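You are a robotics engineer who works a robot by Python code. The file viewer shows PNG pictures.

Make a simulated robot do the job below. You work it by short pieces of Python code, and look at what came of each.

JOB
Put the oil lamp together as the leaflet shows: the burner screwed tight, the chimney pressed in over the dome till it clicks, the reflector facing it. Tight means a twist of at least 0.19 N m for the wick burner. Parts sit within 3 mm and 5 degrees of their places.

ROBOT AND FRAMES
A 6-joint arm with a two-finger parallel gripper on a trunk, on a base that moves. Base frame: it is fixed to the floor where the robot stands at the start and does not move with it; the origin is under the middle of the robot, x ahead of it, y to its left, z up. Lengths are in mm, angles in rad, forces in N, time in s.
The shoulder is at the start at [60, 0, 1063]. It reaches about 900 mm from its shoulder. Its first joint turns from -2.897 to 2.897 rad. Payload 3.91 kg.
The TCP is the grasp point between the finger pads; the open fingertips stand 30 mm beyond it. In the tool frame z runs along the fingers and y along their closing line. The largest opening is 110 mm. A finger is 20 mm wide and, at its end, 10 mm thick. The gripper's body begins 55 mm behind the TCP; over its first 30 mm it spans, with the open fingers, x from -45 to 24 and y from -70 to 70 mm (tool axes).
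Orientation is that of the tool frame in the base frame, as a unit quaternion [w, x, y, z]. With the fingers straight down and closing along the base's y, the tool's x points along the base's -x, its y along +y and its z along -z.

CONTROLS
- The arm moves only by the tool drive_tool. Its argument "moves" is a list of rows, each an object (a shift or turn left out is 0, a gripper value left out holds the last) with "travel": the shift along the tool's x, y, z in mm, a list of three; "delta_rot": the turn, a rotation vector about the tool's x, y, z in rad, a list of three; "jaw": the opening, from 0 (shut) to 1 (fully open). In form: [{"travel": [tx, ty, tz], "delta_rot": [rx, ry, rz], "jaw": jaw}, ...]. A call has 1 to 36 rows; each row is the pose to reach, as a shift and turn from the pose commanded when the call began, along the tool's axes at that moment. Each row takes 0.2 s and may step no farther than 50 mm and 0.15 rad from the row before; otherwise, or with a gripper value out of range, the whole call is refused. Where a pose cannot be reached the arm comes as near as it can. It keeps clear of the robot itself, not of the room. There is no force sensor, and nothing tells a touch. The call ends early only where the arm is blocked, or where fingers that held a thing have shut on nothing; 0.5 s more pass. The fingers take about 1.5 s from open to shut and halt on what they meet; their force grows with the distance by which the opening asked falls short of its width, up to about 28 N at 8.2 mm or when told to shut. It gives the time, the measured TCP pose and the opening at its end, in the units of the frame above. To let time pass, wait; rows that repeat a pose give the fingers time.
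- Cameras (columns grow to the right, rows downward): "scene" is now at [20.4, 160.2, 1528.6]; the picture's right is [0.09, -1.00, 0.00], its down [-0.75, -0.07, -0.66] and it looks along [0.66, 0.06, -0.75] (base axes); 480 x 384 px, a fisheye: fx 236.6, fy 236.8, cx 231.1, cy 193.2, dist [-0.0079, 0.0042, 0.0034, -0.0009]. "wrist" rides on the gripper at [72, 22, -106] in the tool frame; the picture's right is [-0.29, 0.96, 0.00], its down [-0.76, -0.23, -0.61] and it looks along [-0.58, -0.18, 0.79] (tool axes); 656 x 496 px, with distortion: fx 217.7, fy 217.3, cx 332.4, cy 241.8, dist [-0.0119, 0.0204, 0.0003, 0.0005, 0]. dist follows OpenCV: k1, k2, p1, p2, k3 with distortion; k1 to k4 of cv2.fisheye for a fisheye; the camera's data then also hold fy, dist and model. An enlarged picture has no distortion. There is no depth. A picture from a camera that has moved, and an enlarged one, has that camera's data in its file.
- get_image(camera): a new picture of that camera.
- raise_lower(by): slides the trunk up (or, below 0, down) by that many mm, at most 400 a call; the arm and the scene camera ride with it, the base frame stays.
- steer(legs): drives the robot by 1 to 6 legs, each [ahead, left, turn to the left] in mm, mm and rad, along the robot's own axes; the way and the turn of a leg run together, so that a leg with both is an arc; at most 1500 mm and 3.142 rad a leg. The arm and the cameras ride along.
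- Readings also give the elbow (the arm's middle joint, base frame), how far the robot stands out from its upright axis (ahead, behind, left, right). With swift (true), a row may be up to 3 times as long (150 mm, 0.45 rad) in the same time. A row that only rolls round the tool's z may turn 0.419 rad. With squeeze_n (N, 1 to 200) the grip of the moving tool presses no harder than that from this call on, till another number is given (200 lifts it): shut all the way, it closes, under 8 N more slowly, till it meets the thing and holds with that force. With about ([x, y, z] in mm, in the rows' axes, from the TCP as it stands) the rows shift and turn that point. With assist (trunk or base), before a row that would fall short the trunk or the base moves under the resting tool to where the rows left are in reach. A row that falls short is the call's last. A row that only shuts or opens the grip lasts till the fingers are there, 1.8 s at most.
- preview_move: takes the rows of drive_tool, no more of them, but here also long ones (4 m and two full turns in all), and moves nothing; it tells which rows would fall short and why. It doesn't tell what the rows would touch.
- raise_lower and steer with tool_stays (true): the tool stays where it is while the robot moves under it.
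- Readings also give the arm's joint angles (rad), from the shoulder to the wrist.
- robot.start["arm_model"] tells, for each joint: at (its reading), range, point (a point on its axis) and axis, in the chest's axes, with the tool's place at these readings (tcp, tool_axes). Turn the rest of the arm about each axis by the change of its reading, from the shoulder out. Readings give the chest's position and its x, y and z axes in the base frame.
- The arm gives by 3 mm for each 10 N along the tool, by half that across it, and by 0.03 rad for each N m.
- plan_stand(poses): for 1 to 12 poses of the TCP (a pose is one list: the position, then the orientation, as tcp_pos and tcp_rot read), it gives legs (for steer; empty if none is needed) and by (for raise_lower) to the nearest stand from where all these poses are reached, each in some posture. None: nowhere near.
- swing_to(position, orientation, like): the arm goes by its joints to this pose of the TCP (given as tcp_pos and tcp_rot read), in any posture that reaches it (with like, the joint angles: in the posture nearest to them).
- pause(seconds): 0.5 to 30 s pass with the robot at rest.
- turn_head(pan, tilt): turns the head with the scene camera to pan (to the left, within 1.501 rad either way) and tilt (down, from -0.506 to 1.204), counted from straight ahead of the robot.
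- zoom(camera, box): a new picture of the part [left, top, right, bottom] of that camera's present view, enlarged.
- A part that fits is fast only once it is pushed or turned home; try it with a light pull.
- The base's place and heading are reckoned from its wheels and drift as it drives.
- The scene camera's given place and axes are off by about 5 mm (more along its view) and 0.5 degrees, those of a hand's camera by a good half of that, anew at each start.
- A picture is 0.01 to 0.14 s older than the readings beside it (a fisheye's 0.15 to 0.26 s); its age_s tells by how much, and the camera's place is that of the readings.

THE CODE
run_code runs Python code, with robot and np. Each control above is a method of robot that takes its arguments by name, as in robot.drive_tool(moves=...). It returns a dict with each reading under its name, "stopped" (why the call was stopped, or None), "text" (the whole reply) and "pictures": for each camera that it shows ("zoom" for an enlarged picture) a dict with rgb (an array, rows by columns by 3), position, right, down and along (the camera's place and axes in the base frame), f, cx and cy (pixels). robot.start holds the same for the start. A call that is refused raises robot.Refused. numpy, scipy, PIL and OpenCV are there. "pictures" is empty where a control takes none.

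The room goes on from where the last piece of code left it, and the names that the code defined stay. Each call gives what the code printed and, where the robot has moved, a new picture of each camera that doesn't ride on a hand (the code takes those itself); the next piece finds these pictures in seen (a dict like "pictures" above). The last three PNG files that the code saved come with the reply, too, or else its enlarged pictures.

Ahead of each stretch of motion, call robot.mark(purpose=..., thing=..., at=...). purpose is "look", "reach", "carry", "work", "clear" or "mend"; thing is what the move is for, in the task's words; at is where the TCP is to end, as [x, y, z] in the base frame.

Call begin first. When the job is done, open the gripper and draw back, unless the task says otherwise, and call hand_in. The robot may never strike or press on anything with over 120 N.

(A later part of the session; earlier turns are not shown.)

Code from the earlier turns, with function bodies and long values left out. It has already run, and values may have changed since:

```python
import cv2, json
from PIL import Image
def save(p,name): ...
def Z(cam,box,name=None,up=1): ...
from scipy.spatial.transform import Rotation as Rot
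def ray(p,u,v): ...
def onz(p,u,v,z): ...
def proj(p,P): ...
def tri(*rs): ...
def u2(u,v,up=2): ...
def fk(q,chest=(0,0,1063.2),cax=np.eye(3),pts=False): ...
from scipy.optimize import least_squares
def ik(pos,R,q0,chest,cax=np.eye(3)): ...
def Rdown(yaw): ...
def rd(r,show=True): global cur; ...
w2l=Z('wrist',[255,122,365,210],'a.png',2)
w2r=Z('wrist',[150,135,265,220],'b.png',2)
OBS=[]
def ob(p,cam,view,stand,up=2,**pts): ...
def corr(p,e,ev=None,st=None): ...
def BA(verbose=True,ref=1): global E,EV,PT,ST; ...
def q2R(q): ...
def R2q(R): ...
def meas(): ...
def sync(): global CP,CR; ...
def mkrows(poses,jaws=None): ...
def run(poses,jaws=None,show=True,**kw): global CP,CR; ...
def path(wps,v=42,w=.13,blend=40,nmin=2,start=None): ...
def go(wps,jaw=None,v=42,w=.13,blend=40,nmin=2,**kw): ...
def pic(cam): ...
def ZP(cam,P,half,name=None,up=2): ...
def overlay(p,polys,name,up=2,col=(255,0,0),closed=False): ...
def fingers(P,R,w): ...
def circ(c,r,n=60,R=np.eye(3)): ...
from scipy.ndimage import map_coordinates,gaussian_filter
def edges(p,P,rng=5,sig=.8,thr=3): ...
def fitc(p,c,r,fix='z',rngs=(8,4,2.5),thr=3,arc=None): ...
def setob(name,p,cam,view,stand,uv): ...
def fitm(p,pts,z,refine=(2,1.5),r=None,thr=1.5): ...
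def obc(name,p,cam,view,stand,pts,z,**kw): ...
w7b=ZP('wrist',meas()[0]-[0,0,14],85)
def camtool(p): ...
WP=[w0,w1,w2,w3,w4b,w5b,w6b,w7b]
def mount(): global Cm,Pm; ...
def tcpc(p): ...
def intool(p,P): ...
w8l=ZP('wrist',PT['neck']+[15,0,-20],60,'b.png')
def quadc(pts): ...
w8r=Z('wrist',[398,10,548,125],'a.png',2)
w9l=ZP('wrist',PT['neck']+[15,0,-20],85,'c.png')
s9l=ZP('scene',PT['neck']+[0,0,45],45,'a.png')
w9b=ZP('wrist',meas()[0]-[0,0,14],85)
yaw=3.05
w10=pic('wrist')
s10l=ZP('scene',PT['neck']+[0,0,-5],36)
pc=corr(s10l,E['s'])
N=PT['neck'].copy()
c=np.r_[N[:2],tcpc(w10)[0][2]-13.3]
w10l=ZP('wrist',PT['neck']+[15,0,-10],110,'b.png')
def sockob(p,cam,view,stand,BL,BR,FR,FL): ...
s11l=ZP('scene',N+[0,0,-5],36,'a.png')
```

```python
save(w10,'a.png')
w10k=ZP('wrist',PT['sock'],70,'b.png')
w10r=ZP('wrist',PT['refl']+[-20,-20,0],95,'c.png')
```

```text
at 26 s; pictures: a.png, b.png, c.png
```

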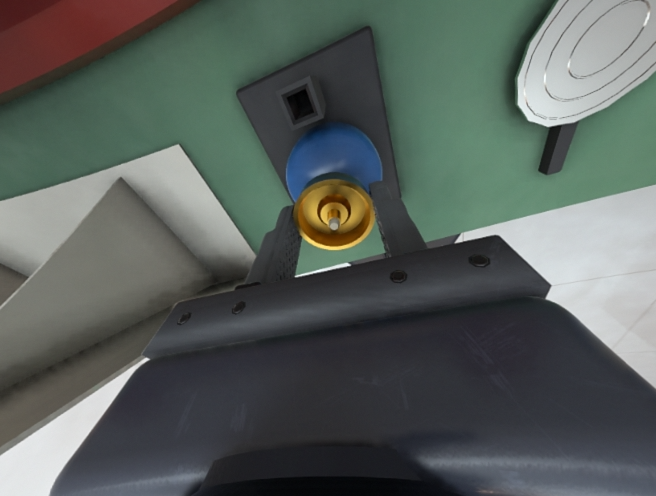

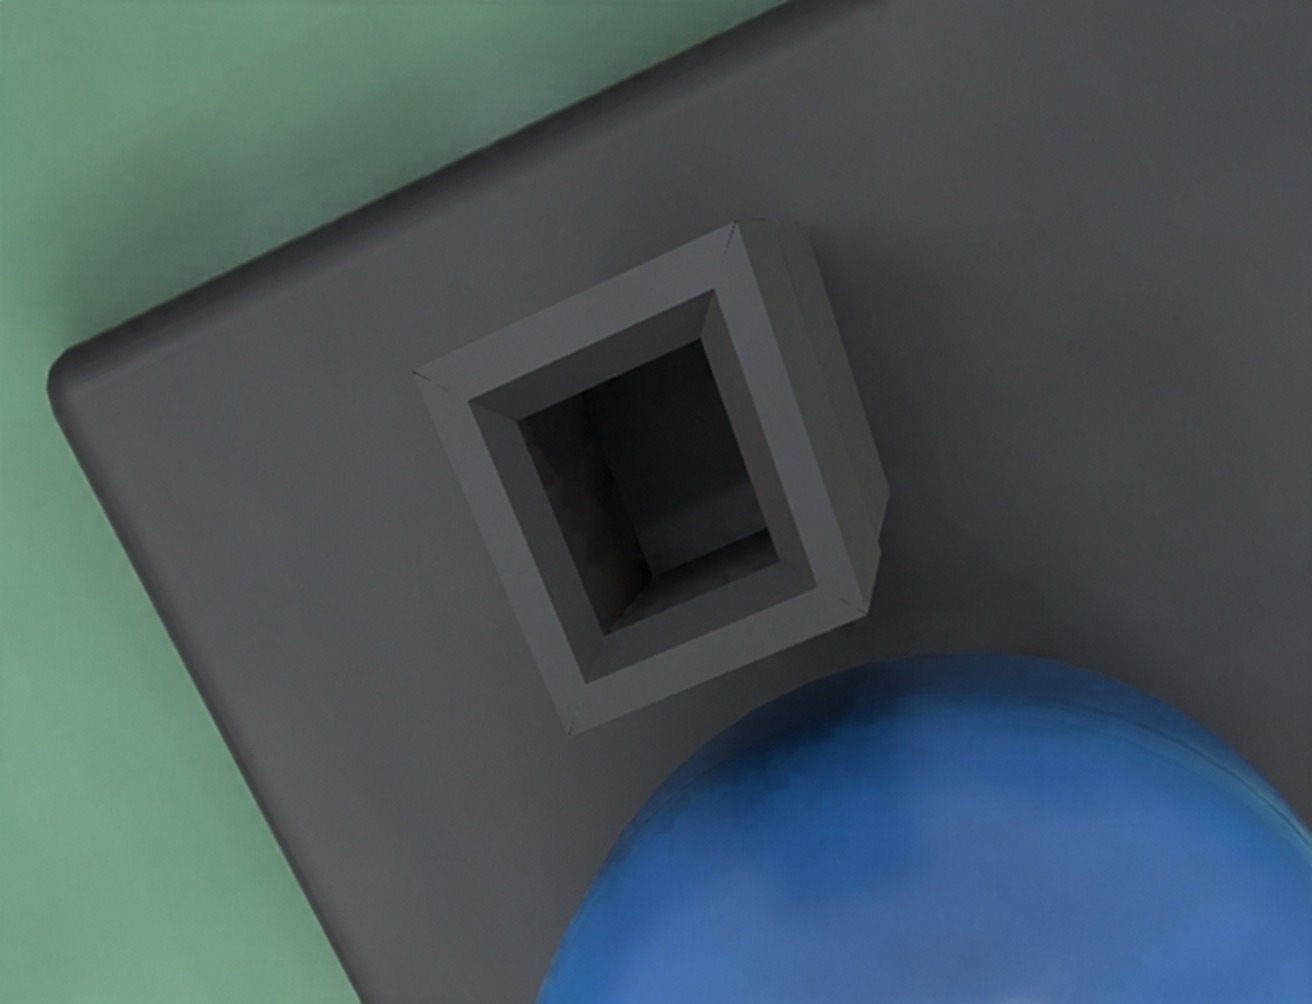

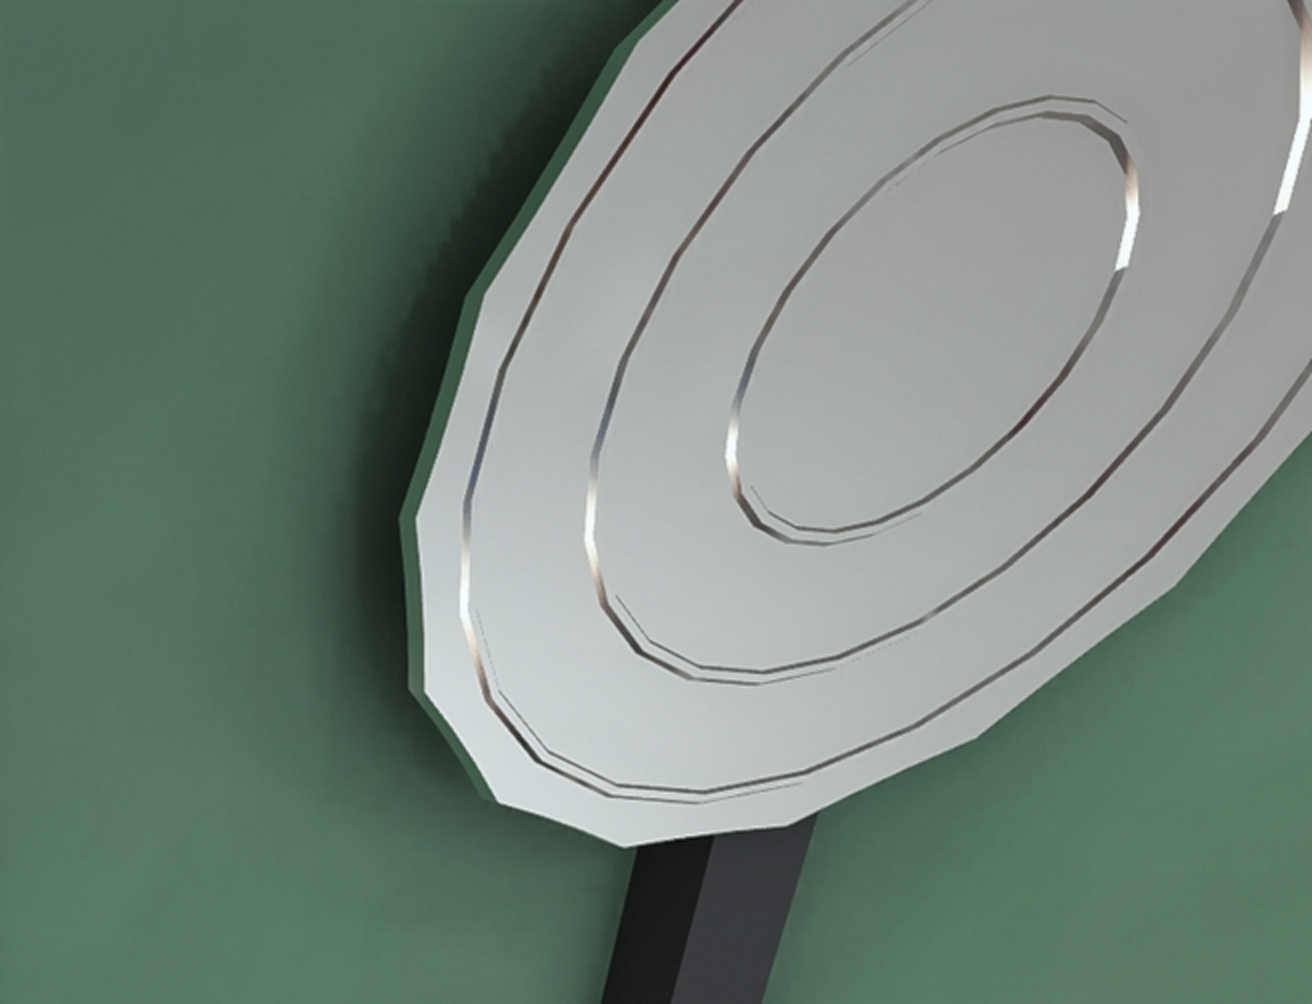

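```python
v8=[(385,699),(293,717),(210,693),(148,627),(117,528),(122,407),(165,281),(244,169),(346,93),(456,68),(551,101),(612,185),(633,301),(612,428),(557,546),(478,639)]
v2=[(808,400),(904,397),(1003,431),(1087,494),(1146,574),(1170,660),(1158,740),(1114,798),(1043,829),(957,831),(868,804),(786,749),(723,673),(690,587),(694,505),(735,439)]
ob(w8r,'w','w8',3,**{'v%02d'%i:q for i,q in enumerate(v8)});ob(w2r,'w','w2',1,**{'v%02d'%i:q for i,q in enumerate(v2)})
ob(w10r,'w','w10',3,v00=(787,826),v01=(624,848),v02=(499,802),v03=(425,692),v04=(416,518),v05=(484,294),v06=(637,42),v15=(976,739),v14=(1176,587))
sockob(w10k,'w','w10',3,(411,372),(737,221),(868,613),(568,737))
import inspect
def BA(verbose=True,ref=3,svw=(1.,.002),svs=(.4,.001)):
    global E,PT,EV,ST
    names=sorted({o[0] for o in OBS if len({k[3] for k in OBS if k[0]==o[0]})>1});obs=[o for o in OBS if o[0] in names]
    views=sorted({o[3] for o in obs});stands=sorted({o[4] for o in obs}-{ref})
    X0=np.array([tri(*[ray(o[1],o[5],o[6]) for o in obs if o[0]==n])[0] for n in names])
    loc=[]
    for o in obs:
        p=o[1];C=np.array([p['right'],p['down'],p['along']]).T;U,_,Vt=np.linalg.svd(C);C2=U@Vt
        d=np.linalg.solve(C,ray(p,o[5],o[6])[1]);loc.append((np.array(p['position'],float),C2,d/np.linalg.norm(d)))
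    P0=np.array([l[0] for l in loc]);C0=np.array([l[1] for l in loc]);D0=np.array([l[2] for l in loc])
    ci=np.array([0 if o[2]=='s' else 1 for o in obs]);vi=np.array([views.index(o[3]) for o in obs]);ni=np.array([names.index(o[0]) for o in obs]);si=np.array([stands.index(o[4])+1 if o[4]!=ref else 0 for o in obs])
    nv,ns=len(views),len(stands)
    def un(x): return x[:12].reshape(2,6),x[12:12+6*nv].reshape(-1,6),np.vstack([np.zeros(3),x[12+6*nv:12+6*nv+3*ns].reshape(-1,3)]),x[12+6*nv+3*ns:].reshape(-1,3)
    sE=np.array([[4,4,6,.007,.007,.007],[2.5,2.5,3.5,.004,.004,.004]]);sV=np.array([np.repeat(svw if v[0]=='w' else svs,3) for v in views]);sS=np.array([5,5,.008])
    def f(x,full=False):
        e,ev,st,X=un(x);e_=e*sE;ev_=ev*sV;st_=st*sS;X=X+X0
        pos=P0+np.einsum('nij,nj->ni',C0,e_[ci,:3])+ev_[vi,:3]
        d=Rot.from_rotvec(ev_[vi,3:]).apply(np.einsum('nij,nj->ni',C0,Rot.from_rotvec(e_[ci,3:]).apply(D0)))
        Rz=Rot.from_rotvec(np.outer(st_[si,2],[0,0,1]));pos=Rz.apply(pos)+np.c_[st_[si,:2],np.zeros(len(si))];d=Rz.apply(d)
        v=X[ni]-pos;L=np.linalg.norm(v,axis=1,keepdims=True);r=v/L-d
        if full: return np.linalg.norm(r,axis=1)*L[:,0]
        return np.r_[(r/0.0005).ravel(),e.ravel(),ev.ravel(),st[1:].ravel()]
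    s=least_squares(f,np.zeros(12+6*nv+3*ns+3*len(names)),loss='soft_l1',f_scale=2.5,max_nfev=60)
    e,ev,st,X=un(s.x);E={'s':e[0]*sE[0],'w':e[1]*sE[1]};PT=dict(zip(names,X+X0));EV=dict(zip(views,ev*sV));ST=dict(zip([ref]+stands,st*sS))
    if verbose:
        for i,k in enumerate('sw'): print(k,E[k][:3],np.degrees(E[k][3:]))
        for v in views: print(v,EV[v][:3],np.degrees(EV[v][3:]))
        res=f(s.x,True)
        for i,n in enumerate(names): print(n,PT[n],'res',res[ni==i])
BA()
print(fitm(corr(w10l,E['w'],EV['w10']),[(450,745),(937,750),(694,539),(692,962)],PT['cup10'][2]))
```

```text
s [-3.25  1.07  4.01] [-0.4  -0.12  0.12]
w [0.09 1.95 0.88] [-0.32 -0.16 -0.15]
s0 [ 0.04  0.12 -0.11] [0.03 0.04 0.02]
s10 [0.05 0.06 0.01] [ 0.02 -0.01  0.01]
s2 [-0.23 -0.25  0.08] [-0.07  0.03 -0.04]
s4 [0.1  0.03 0.05] [ 0.01 -0.05  0.01]
s7 [0.06 0.22 0.02] [ 0.03 -0.01  0.04]
s8 [ 0.01 -0.27  0.03] [-0.07 -0.01 -0.06]
s9 [-0.04  0.11 -0.11] [0.03 0.02 0.01]
w0 [-0.29 -0.89  0.02] [-0.09  0.03 -0.02]
w10 [-0.31 -0.29 -0.94] [-0.05  0.    0.06]
w2 [1.31 1.71 0.3 ] [ 0.1  -0.17 -0.02]
w4 [-0.53 -0.16 -0.27] [-0.01  0.08 -0.03]
w5 [ 0.3  -0.86 -0.14] [-0.07 -0.04  0.02]
w7 [-0.95 -0.41 -0.  ] [0.06 0.07 0.02]
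w8 [0.33 0.33 0.64] [ 0.   -0.01  0.02]
w9 [0.2  0.59 0.47] [ 0.04 -0.01 -0.05]
chim [767.82 545.72 940.28] res [0.21 0.05 0.09 0.03]
cup [938.24 543.86 864.41] res [0.11 0.01 0.   0.13 0.2  0.27]
cup10 [567.5  -25.64 897.34] res [0.14 0.  ]
cup7 [ 736.72  537.85 1187.8 ] res [0.15 0.01]
dome [ 515.73 -365.67  806.17] res [0.11 0.07 0.07]
holdF [892.12 526.67 784.97] res [0.42 0.31 0.04 0.06 0.11]
holdL [921.02 590.02 785.06] res [0.65 0.76 0.06 0.45 0.1 ]
holdR [955.66 497.56 784.9 ] res [0.33 0.49 0.03 0.32]
hole [871.06 432.66 791.64] res [0.15 0.12 0.01]
kBL [639.4  -17.14 859.43] res [0.14 0.1  0.15 0.02]
kBR [638.5  -39.3  859.47] res [0.25 0.03 0.12 0.04]
kFL [617.46 -16.42 859.83] res [0.23 0.07 0.08 0.05]
kFR [616.53 -38.36 859.06] res [0.09 0.13 0.13 0.04]
leafTL [ 638.24  537.31 1044.46] res [0.14 0.09]
neck [565.85 -25.1  861.37] res [0.19 0.32 0.27 0.11 0.25 0.01 0.12]
pfl [506.27  36.81 779.  ] res [0.35 0.23 0.07 0.1  0.18 0.1 ]
pfr [501.24 -82.44 779.56] res [0.13 0.26 0.14 0.21 0.23 0.3  0.14]
refl [ 571.27 -237.71  793.35] res [0.11 0.49 0.29 0.42 0.11 0.31]
sock [627.94 -27.73 859.  ] res [0.14 0.45 0.26 0.13 0.04 0.15 0.01]
stem [ 471.91 -231.02  789.99] res [0.16 0.4  0.35]
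v00 [ 520.62 -234.17  793.92] res [0.15 0.17 0.04]
v01 [ 525.68 -214.94  794.03] res [0.16 0.1  0.02]
v02 [ 537.8  -199.12  794.01] res [0.23 0.05 0.05]
v03 [ 554.92 -189.2   793.91] res [0.21 0.25 0.02]
v04 [ 574.56 -186.86  793.26] res [0.23 0.17 0.04]
v05 [ 593.79 -191.93  793.2 ] res [0.19 0.1  0.03]
v06 [ 609.73 -203.45  794.15] res [0.09 0.25 0.07]
v07 [ 619.75 -220.43  794.82] res [0.08 0.1 ]
v08 [ 622.3  -240.13  794.7 ] res [0.07 0.1 ]
v09 [ 617.18 -259.63  794.51] res [0.05 0.07]
v10 [ 605.12 -275.39  794.75] res [0.07 0.09]
v11 [ 587.87 -285.31  794.52] res [0.01 0.01]
v12 [ 568.09 -288.28  793.76] res [0.01 0.02]
v13 [ 548.87 -283.31  793.25] res [0.01 0.02]
v14 [ 533.27 -270.92  794.11] res [0.04 0.27 0.06]
v15 [ 523.32 -253.78  794.05] res [0.16 0.12 0.04]
wick [938.25 543.92 873.44] res [0.64 0.6  0.42 0.03 0.14 0.01]
(array([567.51, -25.65, 897.34]), 25.48, 0.026, 108)
at 26 s; pictures: none, as the robot has not moved
```

```python
OBS[:]=[o for o in OBS if o[0] not in('cup7','cup10')];BA(verbose=False);print(E,PT['neck']);N=PT['neck'].copy()
robot.mark(purpose='carry',thing='wick burner',at=[566,-25,898])
go([((566.6,-25.5,898),Rdown(yaw))],v=5)
def inhand(p,guess=(-.6,.2,13.3),r=26.3):
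    T,R=tcpc(p);res=fitc(corr(p,E['w']),T+R@np.array(guess),r,fix='r',rngs=(6,3,1.5),thr=1.5);return res,intool(p,res[0])
w11=ZP('wrist',N+[15,0,-10],110,'b.png');print(tcpc(w11)[0],w11['age_s'],inhand(w11),inhand(w10l))
s11l=ZP('scene',N+[0,0,-5],36,'a.png')
```

```text
{'s': array([-2.8 ,  0.99,  4.22, -0.01, -0.  ,  0.  ]), 'w': array([ 0.06,  2.  ,  0.94, -0.01, -0.  , -0.  ])} [565.82 -25.35 861.52]
{'stopped': None, 't': 27.4, 'tcp_pos': [568.0, -25.6, 901.3], 'tcp_rot': [0.001, 0.999, -0.046, 0.003], 'grip_width': 51.0, 'joint angles': [-0.168, 0.545, 0.0, 1.475, -0.003, 1.117, -2.866], 'chest position': [61.3, -107.4, 951.7], 'robot x, y, heading': [64.5, -109.1, 0.013]}
  meas-cmd [ 1.4 -0.1  3.3] [-0.13 -0.34 -0.02]
[566.24 -24.07 900.93] 0.025 ((array([565.22, -24.41, 887.38]), 26.3, 0.026, 111), array([-1.05,  0.4 , 13.55])) ((array([565.68, -24.29, 894.53]), 26.3, 0.027, 108), array([-0.97,  0.45, 13.42]))
at 27 s; pictures: scene, b.png, a.png
```

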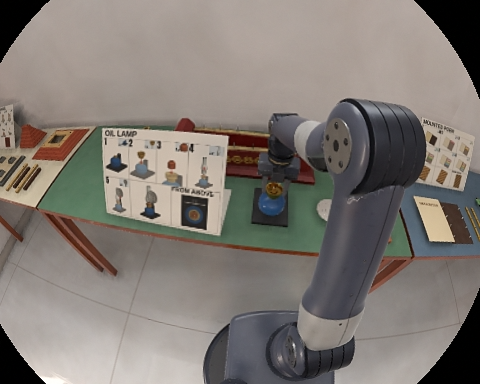

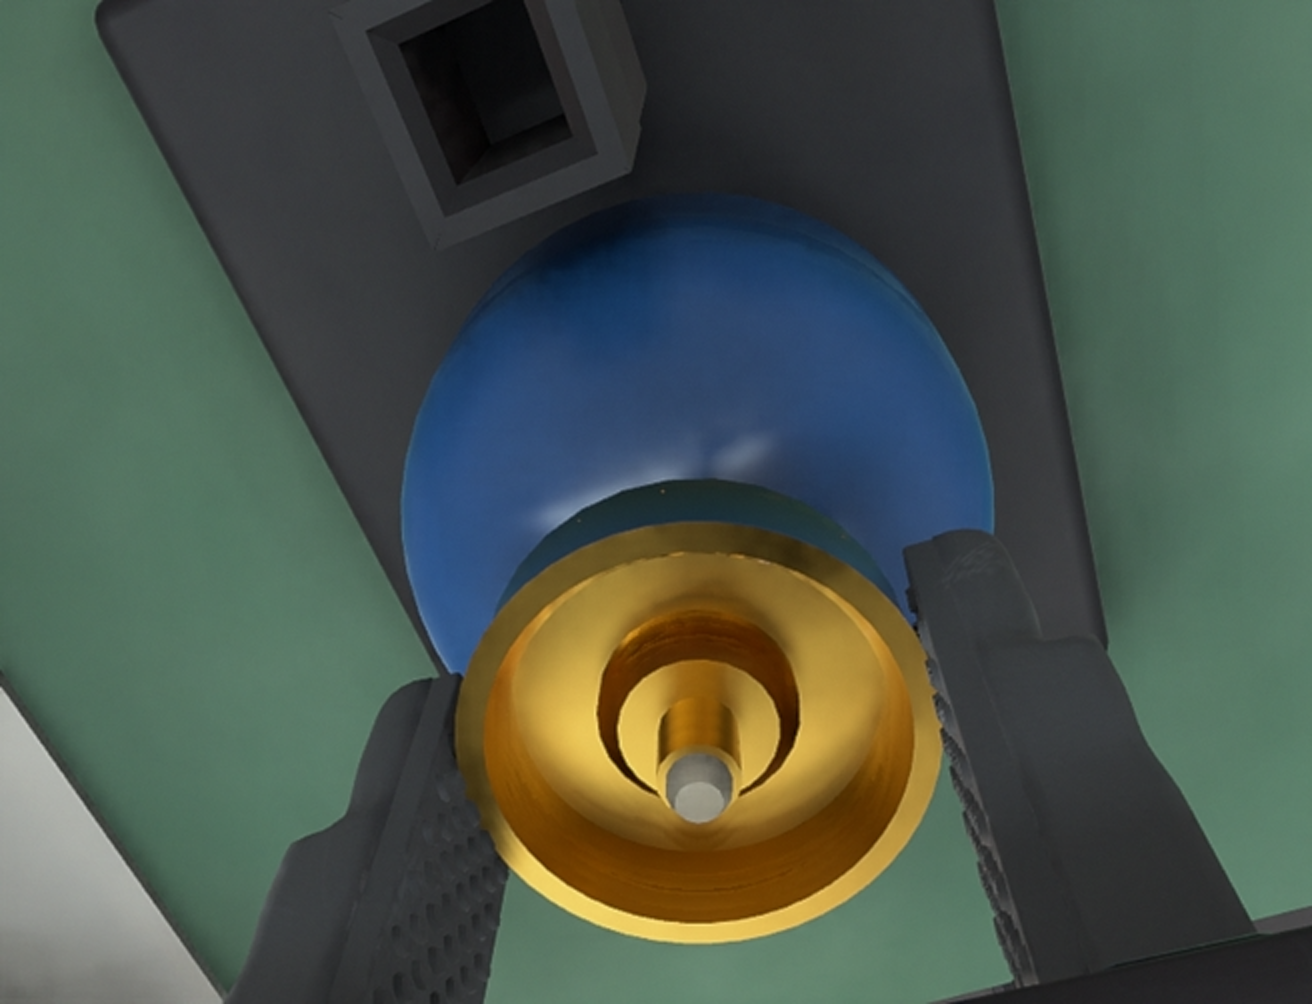

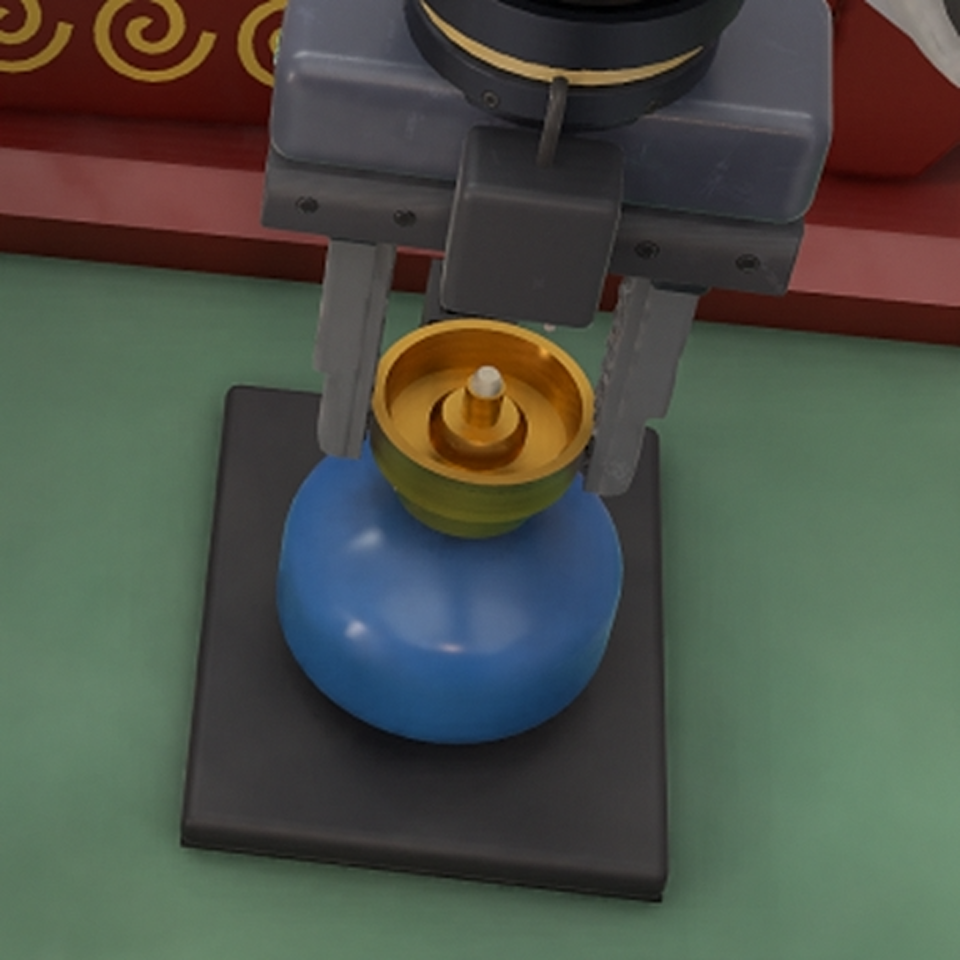

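```python
OFF=np.array([-.7,0,0])
def twist(ang,dz=0,step=.14,**kw):
    global yaw
    n=int(np.ceil(abs(ang)/step));C=CP+CR@OFF;ps=[]
    for t in np.arange(1,n+1)/n:
        R=Rdown(yaw-ang*t);ps.append((C+[0,0,dz*t]-R@OFF,R))
    r=run(ps,**kw);yaw-=ang;return r
SBOX=[234,160,306,232]
sref=Z('scene',SBOX)
def lampcheck(name='a.png'):
    s=Z('scene',SBOX);a=cv2.resize(s['rgb'],None,fx=2,fy=2,interpolation=cv2.INTER_CUBIC)
    e=cv2.Canny(cv2.resize(sref['rgb'],None,fx=2,fy=2,interpolation=cv2.INTER_CUBIC),30,70);e[:600]=0;e[::2]=0
    a[e>0]=(255,0,0);Image.fromarray(a).save(name);return s
robot.mark(purpose='work',thing='wick burner',at=[566,-25,897])
twist(1.9,dz=0)
w12=Z('wrist',[250,140,420,270],'b.png',2);print(tcpc(w12)[0],inhand(w12))
s12=lampcheck()
```

```text
{'stopped': None, 't': 30.6, 'tcp_pos': [567.6, -25.7, 901.5], 'tcp_rot': [0.002, -0.546, 0.838, 0.001], 'grip_width': 51.0, 'joint angles': [-0.166, 0.546, 0.0, 1.475, 0.002, 1.117, -0.976], 'chest position': [61.5, -107.2, 951.6], 'robot x, y, heading': [64.5, -109.0, 0.013]}
  meas-cmd [1.98 0.37 3.5 ] [ 0.22 -0.13  0.28]
[566.49 -24.3  900.41] ((array([566.57, -23.18, 887.06]), 26.3, 0.027, 109), array([-1.01,  0.41, 13.35]))
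at 31 s; pictures: scene, b.png, a.png
```

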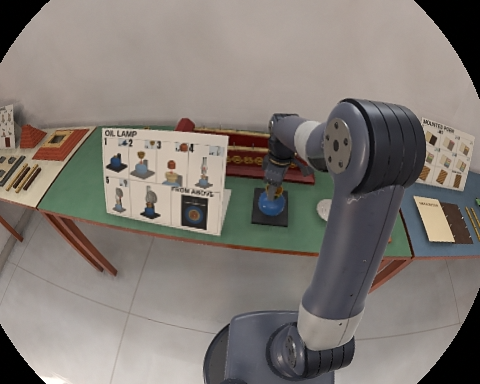

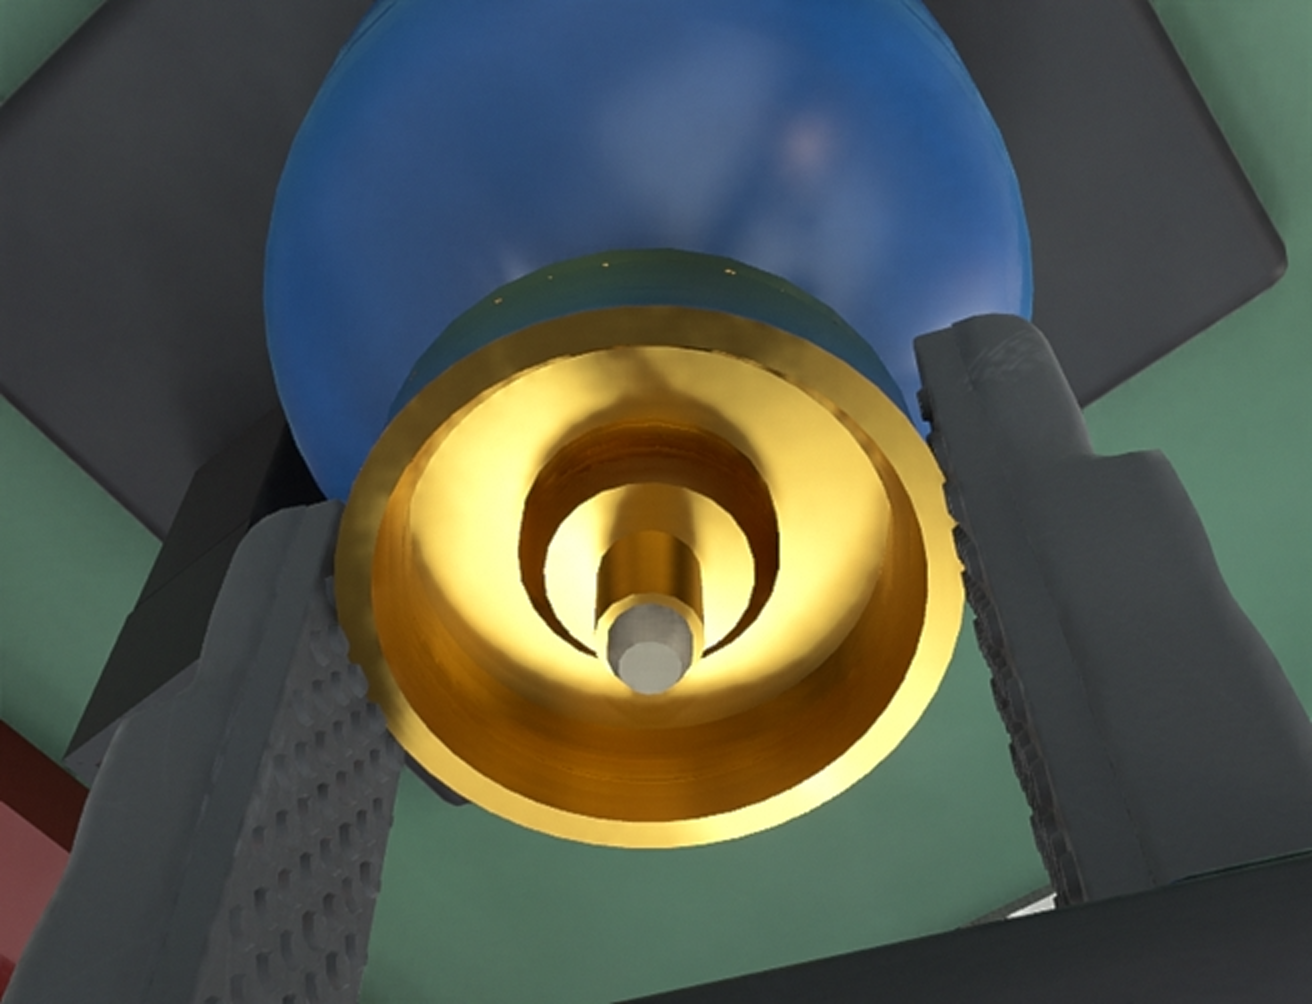

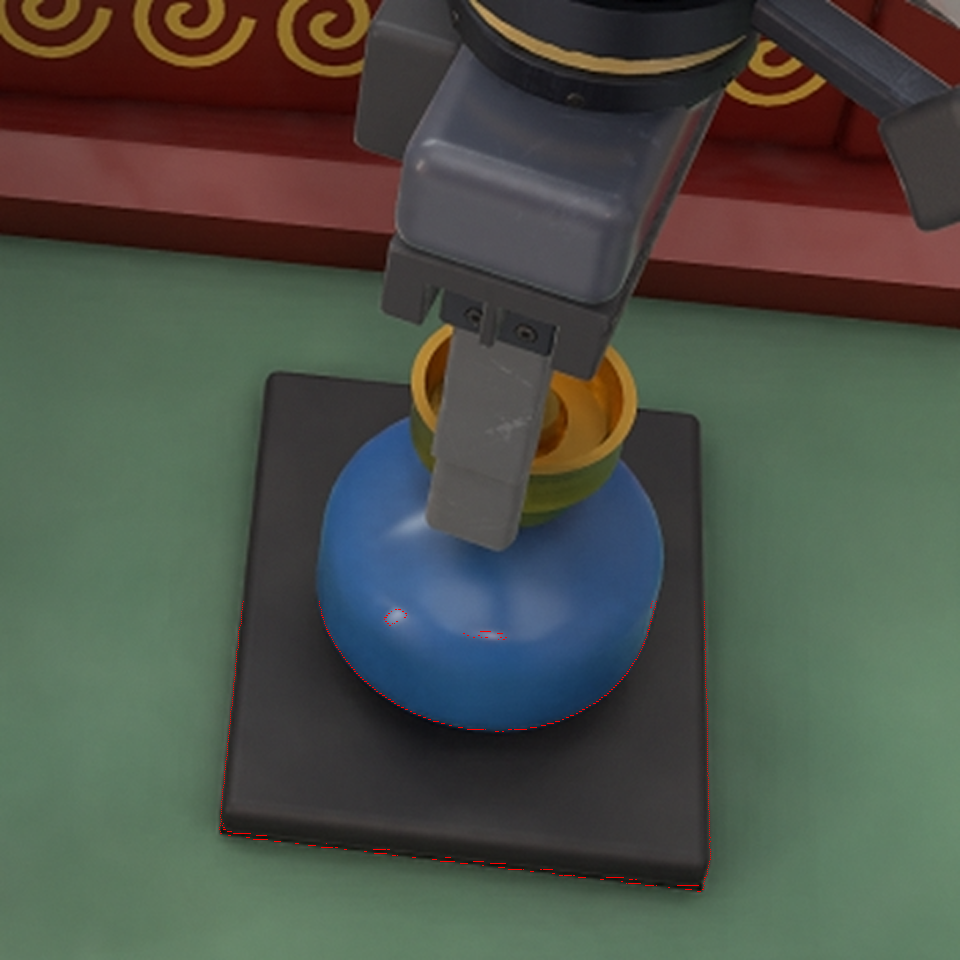

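```python
def cupz(s,z0=887):
    pc=corr(s,E['s'],EV['s9']);c,r_,m,n=fitc(pc,np.r_[N[:2],z0],26.3,fix='z',rngs=(2,1.5,1.5),thr=2)
    o=pc['position'];d=c-o;t=((N[:2]-o[:2])@d[:2])/(d[:2]@d[:2]);return o+t*d,r_,m,n
print(cupz(sref),cupz(s12))
def unwrap(p,dz,r0,r1,cen=None):
    T,R=tcpc(p);c=np.array(cen if cen is not None else inhand(p)[1])+[0,0,dz]
    th=np.radians(np.arange(-180,180,.3));rr=np.linspace(r0,r1,100)
    P=np.stack([np.outer(rr,np.cos(th)),np.outer(rr,np.sin(th)),np.zeros((100,len(th)))],-1).reshape(-1,3)+c
    uv=proj(corr(p,E['w']),P@R.T+T).reshape(100,-1,2).astype(np.float32)
    return cv2.remap(p['rgb'],uv[...,0],uv[...,1],cv2.INTER_CUBIC)
Image.fromarray(np.vstack([unwrap(p_,15,24.5,27) for p_ in (w7b,w11,w12)]+[unwrap(p_,2,7,9.5) for p_ in (w7b,w11,w12)]+[unwrap(p_,0,22,24.5) for p_ in (w7b,w11,w12)])).save('a.png')
pc=corr(s9l,E['s'],EV['s9']);o,d=ray(pc,*u2(415,640));t=(N[0]-14-o[0])/d[0];print('neck bottom',o+t*d)
```

```text
(array([565.82, -25.37, 886.4 ]), 26.34, 0.053, 111) (array([565.87, -25.07, 885.33]), 26.32, 0.05, 81)
neck bottom [551.82 -25.24 853.93]
at 31 s; pictures: a.png
```

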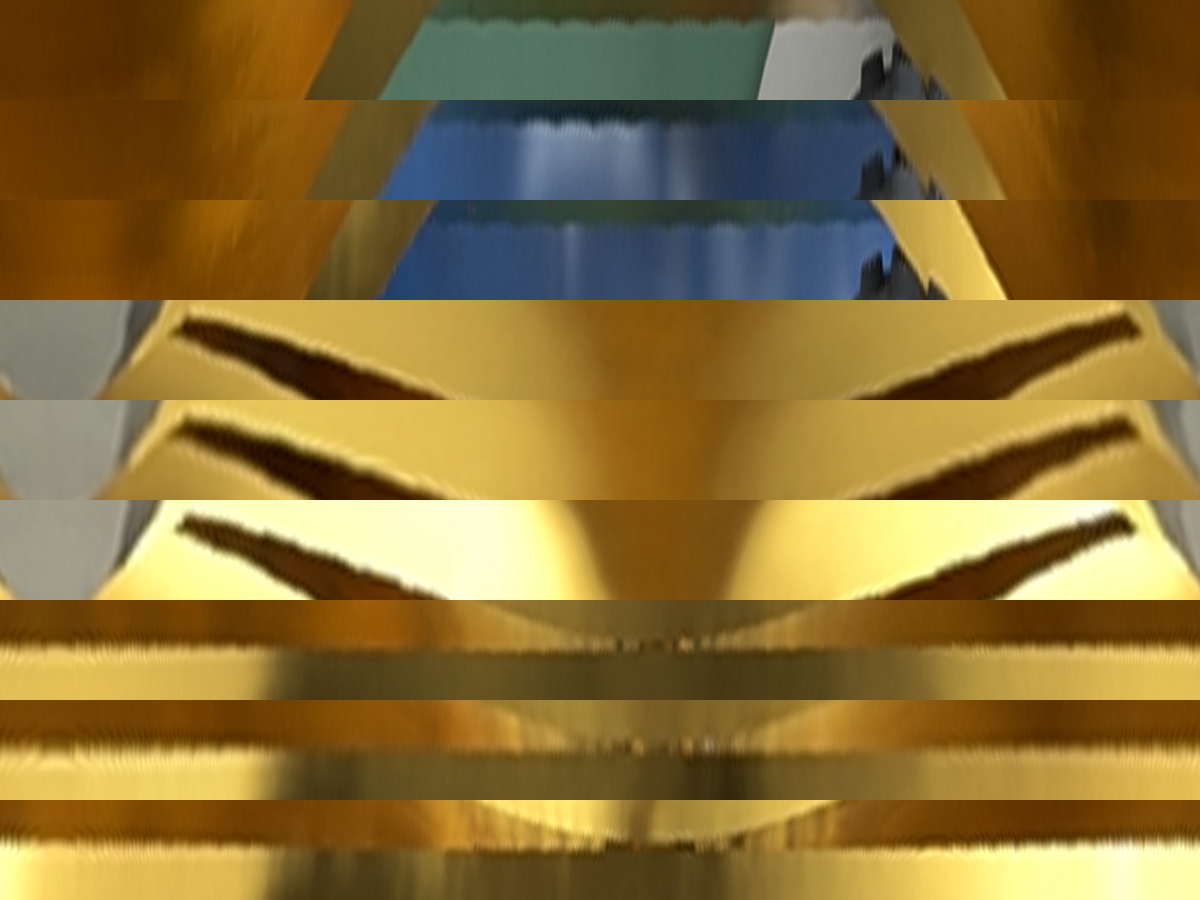

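```python
def phase(p):
    u=unwrap(p,15,24.2,26.0).astype(float);u=gaussian_filter(u,(3,1,0));g=np.linalg.norm(np.gradient(u,axis=0),axis=2)**4
    e=(g*np.arange(100)[:,None]).sum(0)/g.sum(0);th=np.radians(np.arange(-180,180,.3));m=slice(460,835)
    y=e[m]-np.polyval(np.polyfit(th[m],e[m],4),th[m]);z=(y*np.exp(1j*32*th[m])).mean()
    return round(np.degrees(np.angle(z))/32,2),round(abs(z),2)
print([phase(p_) for p_ in (w7b,w11,w12)])
twist(1.9,dz=-.8,squeeze_n=12)
w13=Z('wrist',[250,140,420,270],'b.png',2);print(tcpc(w13)[0],inhand(w13),phase(w13))
s13=lampcheck();print(cupz(s13,884.5))
```

```text
[(np.float64(-3.17), np.float64(1.02)), (np.float64(-2.31), np.float64(1.36)), (np.float64(-0.26), np.float64(0.26))]
{'stopped': None, 't': 33.7, 'tcp_pos': [567.9, -25.5, 898.8], 'tcp_rot': [0.005, 0.363, 0.932, -0.001], 'grip_width': 51.2, 'joint angles': [-0.171, 0.545, 0.0, 1.482, -0.007, 1.107, 0.932], 'chest position': [61.6, -107.6, 951.6], 'robot x, y, heading': [64.5, -109.1, 0.013]}
  meas-cmd [ 2.51 -0.54  1.6 ] [-0.32 -0.49  0.41]
[565.49 -24.11 897.69] ((array([566.91, -24.78, 885.07]), 26.3, 0.022, 111), array([-1.36,  0.44, 12.64])) (np.float64(-2.91), np.float64(1.21))
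(array([565.82, -25.32, 884.84]), 26.4, 0.063, 92)
at 34 s; pictures: scene, b.png, a.png
```

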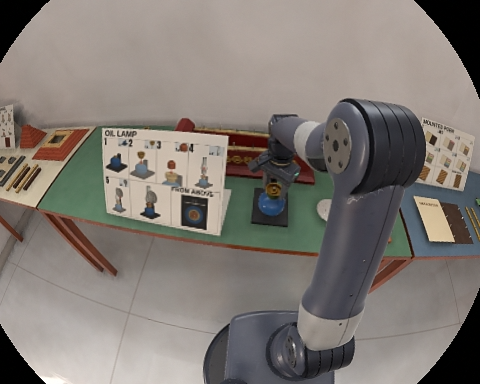

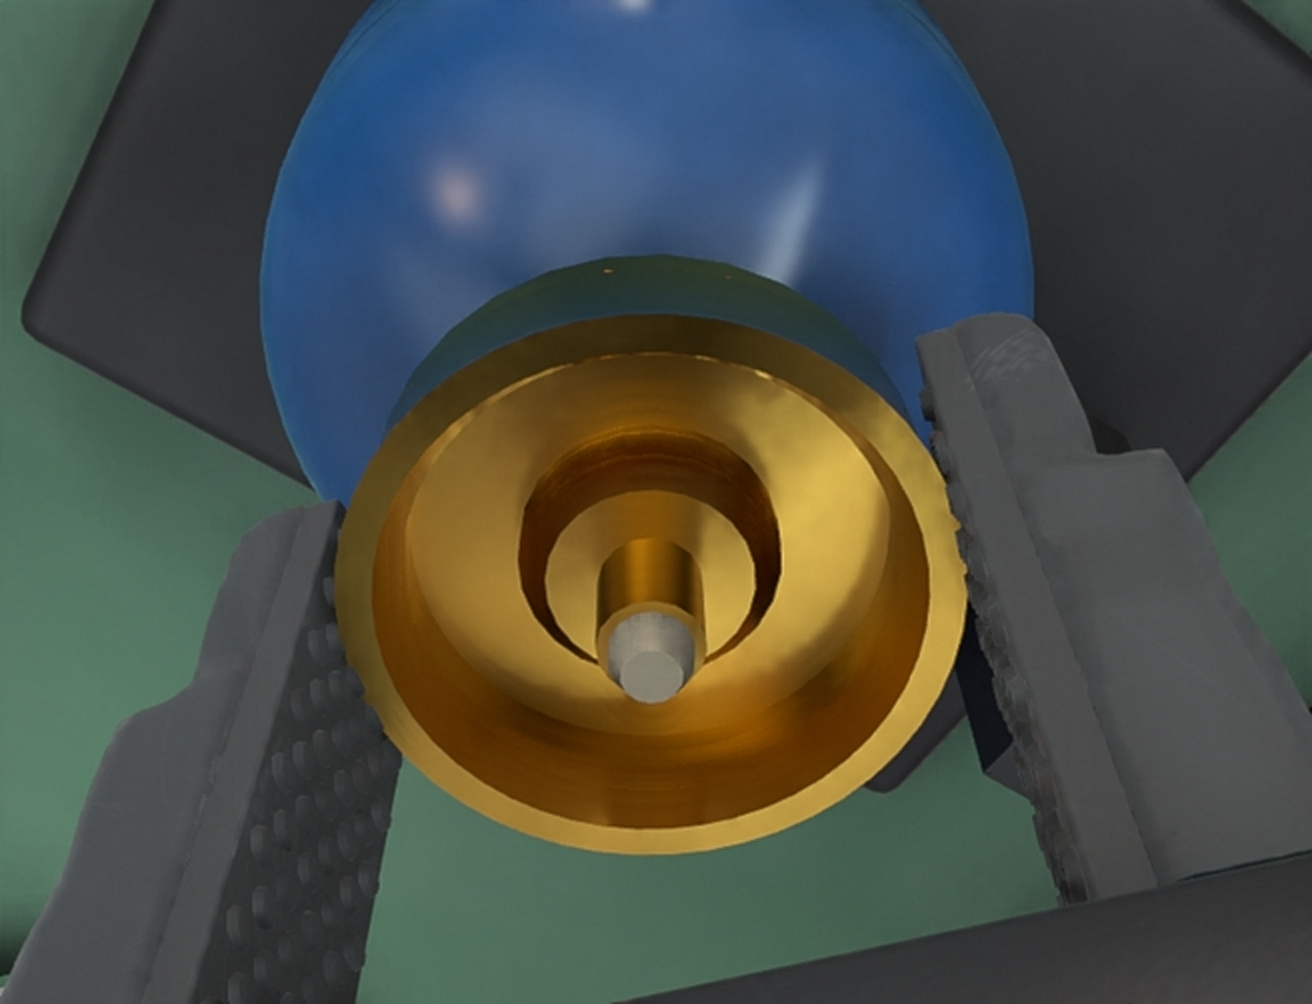

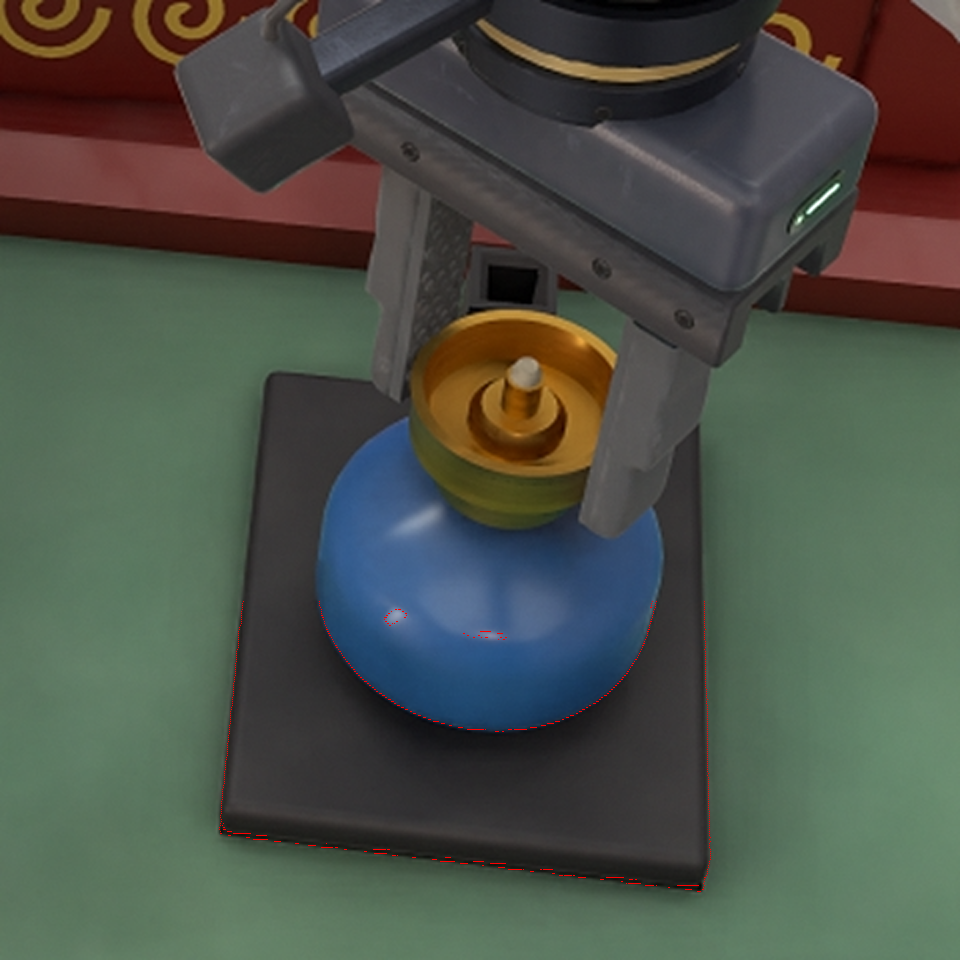

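```python
def plate(s):
    im=s['rgb'].astype(float);g=im[...,1]-(im[...,0]+im[...,2])/2;g=gaussian_filter(g,.7);pc=corr(s,E['s'],EV['s9']);P=[]
    for u in range(150,320,6):
        col=g[385:475,u];k=np.where(col<10)[0]
        if len(k)==0 or k[-1]+1>=len(col): continue
        k=k[-1];v=385+k+(10-col[k])/(col[k+1]-col[k]);P.append(onz(pc,u,v,779.3))
    P=np.array(P);a=np.polyfit(P[:,1]+25,P[:,0],1);return round(-np.degrees(np.arctan(a[0])),2),round(a[1],1)
print(plate(sref),plate(s13));a0=plate(sref)[0]
for i in range(4):
    twist(.5,dz=-.2,show=False)
    w14=Z('wrist',[250,140,420,270],'b.png',2);s14=lampcheck()
    ph=phase(w14);pl=plate(s14);T,R=tcpc(w14)
    print(cur['joint angles'][6],T,np.degrees(Rot.from_matrix(R@CR.T).as_rotvec()),inhand(w14)[1],ph,pl,cupz(s14,884.3)[0])
    if abs(pl[0]-a0)>1 or (abs(ph[0]+2.9)>2 and ph[1]>.5) or cur['stopped']: break
```

```text
(np.float64(-2.5), np.float64(501.9)) (np.float64(-2.51), np.float64(501.9))
1.426 [564.92 -23.48 898.13] [-0.19 -0.43  0.35] [-1.55  0.45 12.6 ] (np.float64(-3.25), np.float64(1.38)) (np.float64(-2.54), np.float64(501.9)) [565.81 -25.38 884.69]
1.936 [566.94 -23.9  896.28] [-0.22 -0.41  0.06] [-1.63  0.47 12.48] (np.float64(-4.37), np.float64(1.08)) (np.float64(-2.55), np.float64(502.0)) [565.78 -25.58 884.7 ]
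2.428 [567.05 -24.28 896.89] [-0.22 -0.59  0.39] [-1.61  0.48 12.27] (np.float64(-3.49), np.float64(1.4)) (np.float64(-2.46), np.float64(502.0)) [565.78 -25.56 884.35]
2.93 [566.6  -24.78 897.2 ] [-0.01 -0.59  0.12] [-1.08  0.13 15.56] (np.float64(-2.1), np.float64(1.17)) (np.float64(-2.49), np.float64(502.0)) [565.84 -25.24 884.26]
at 38 s; pictures: scene, b.png, a.png
```

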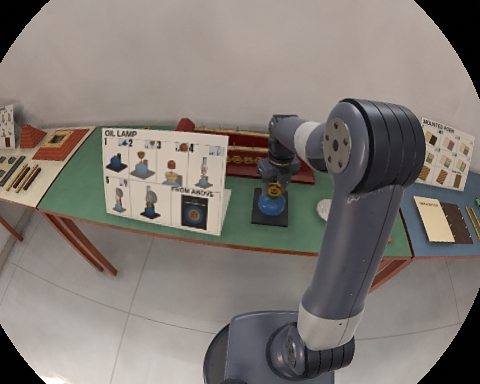

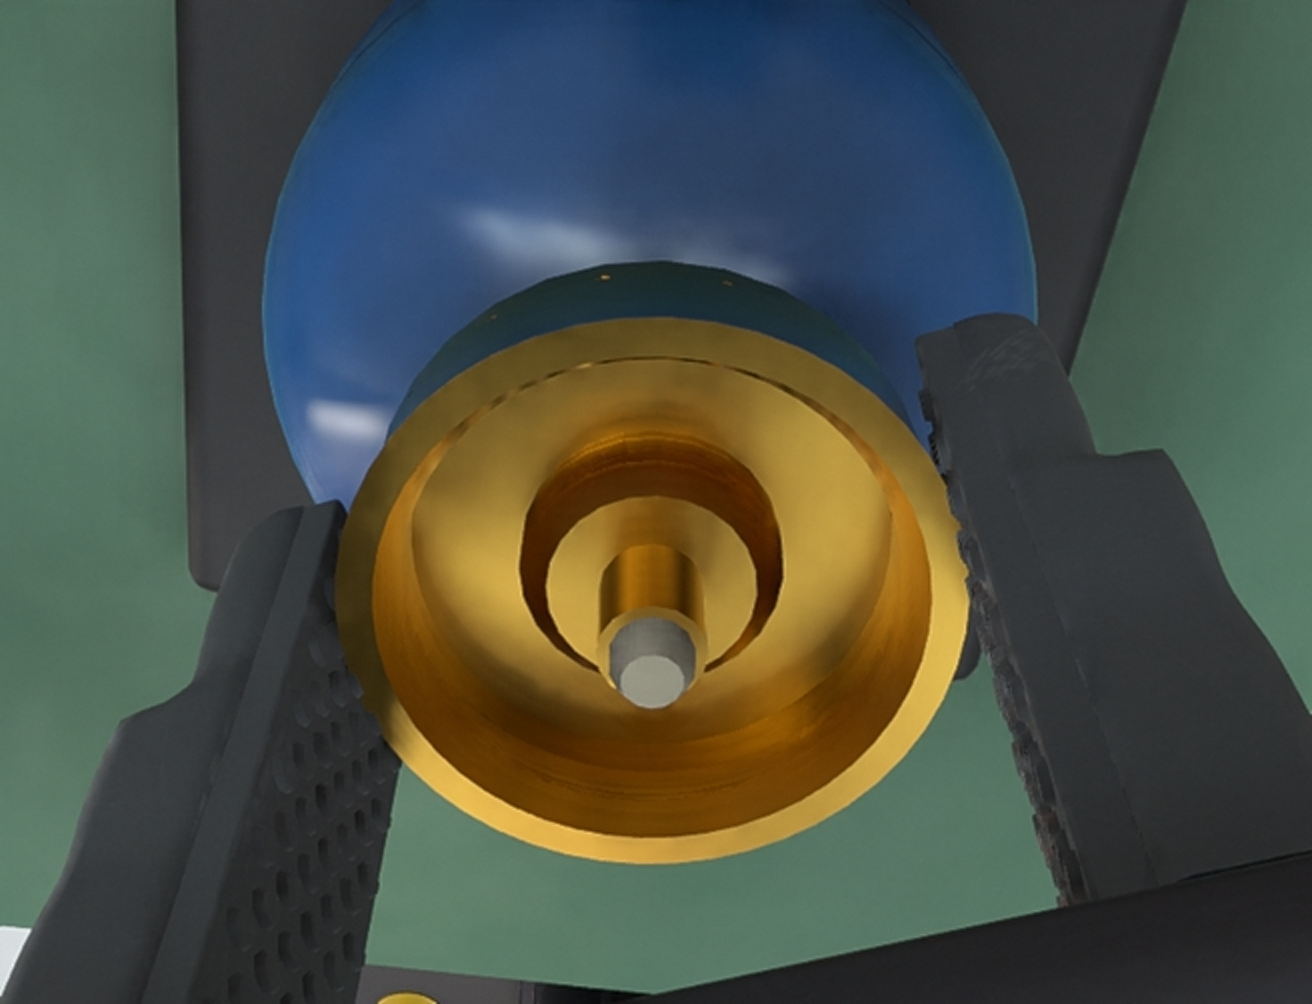

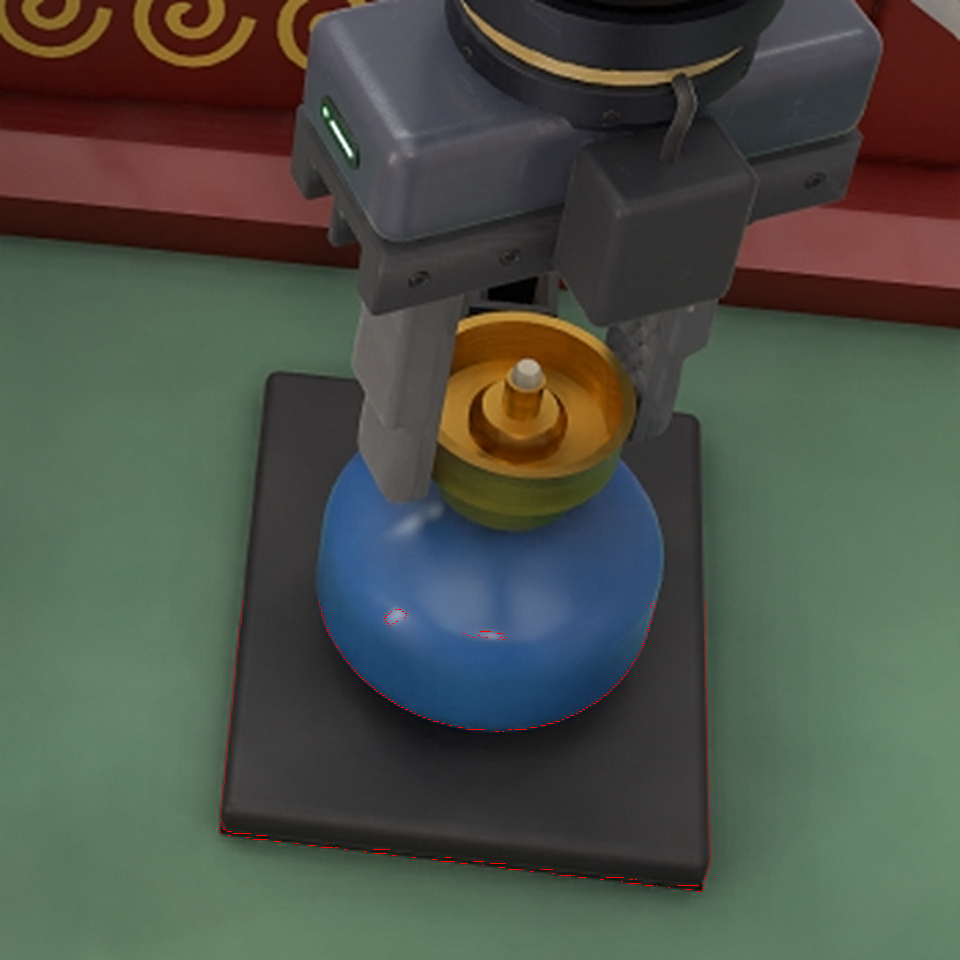

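```python
robot.mark(purpose='work',thing='wick burner',at=[566,-25,896])
C=CP+CR@OFF;print(C,CP)
P=CP.copy();n=13;ps=[(P,CR)]+[(P,Rdown(yaw+.41*k)) for k in range(1,n+1)]
yaw+=.41*n;OFF=np.zeros(3)
P2=np.array([565.4,-26.0,897.0]);ps+=[(P2,Rdown(yaw)),(P2,Rdown(yaw))]
run(ps,[66]*(n+2)+[0],squeeze_n=12)
w15=Z('wrist',[250,140,420,270],'b.png',2);print(tcpc(w15)[0],inhand(w15),phase(w15))
s15=lampcheck();print(cupz(s15,884.3),plate(s15))
```

```text
[565.9  -25.44 896.4 ] [566.55 -25.17 896.4 ]
{'stopped': None, 't': 43.0, 'tcp_pos': [566.6, -24.4, 897.2], 'tcp_rot': [0.0, 0.961, -0.276, 0.002], 'grip_width': 51.3, 'joint angles': [-0.169, 0.546, 0.0, 1.485, -0.002, 1.107, -2.396], 'chest position': [61.5, -107.1, 951.6], 'robot x, y, heading': [64.5, -109.0, 0.013]}
  meas-cmd [1.2 1.6 0.2] [-0.06 -0.22  0.13]
[564.86 -23.54 895.56] ((array([565.24, -24.26, 883.86]), 26.3, 0.018, 116), array([ 0.66,  0.42, 11.69])) (np.float64(-1.94), np.float64(1.12))
(array([565.79, -25.52, 884.29]), 26.35, 0.063, 93) (np.float64(-2.55), np.float64(502.0))
at 43 s; pictures: scene, b.png, a.png
```

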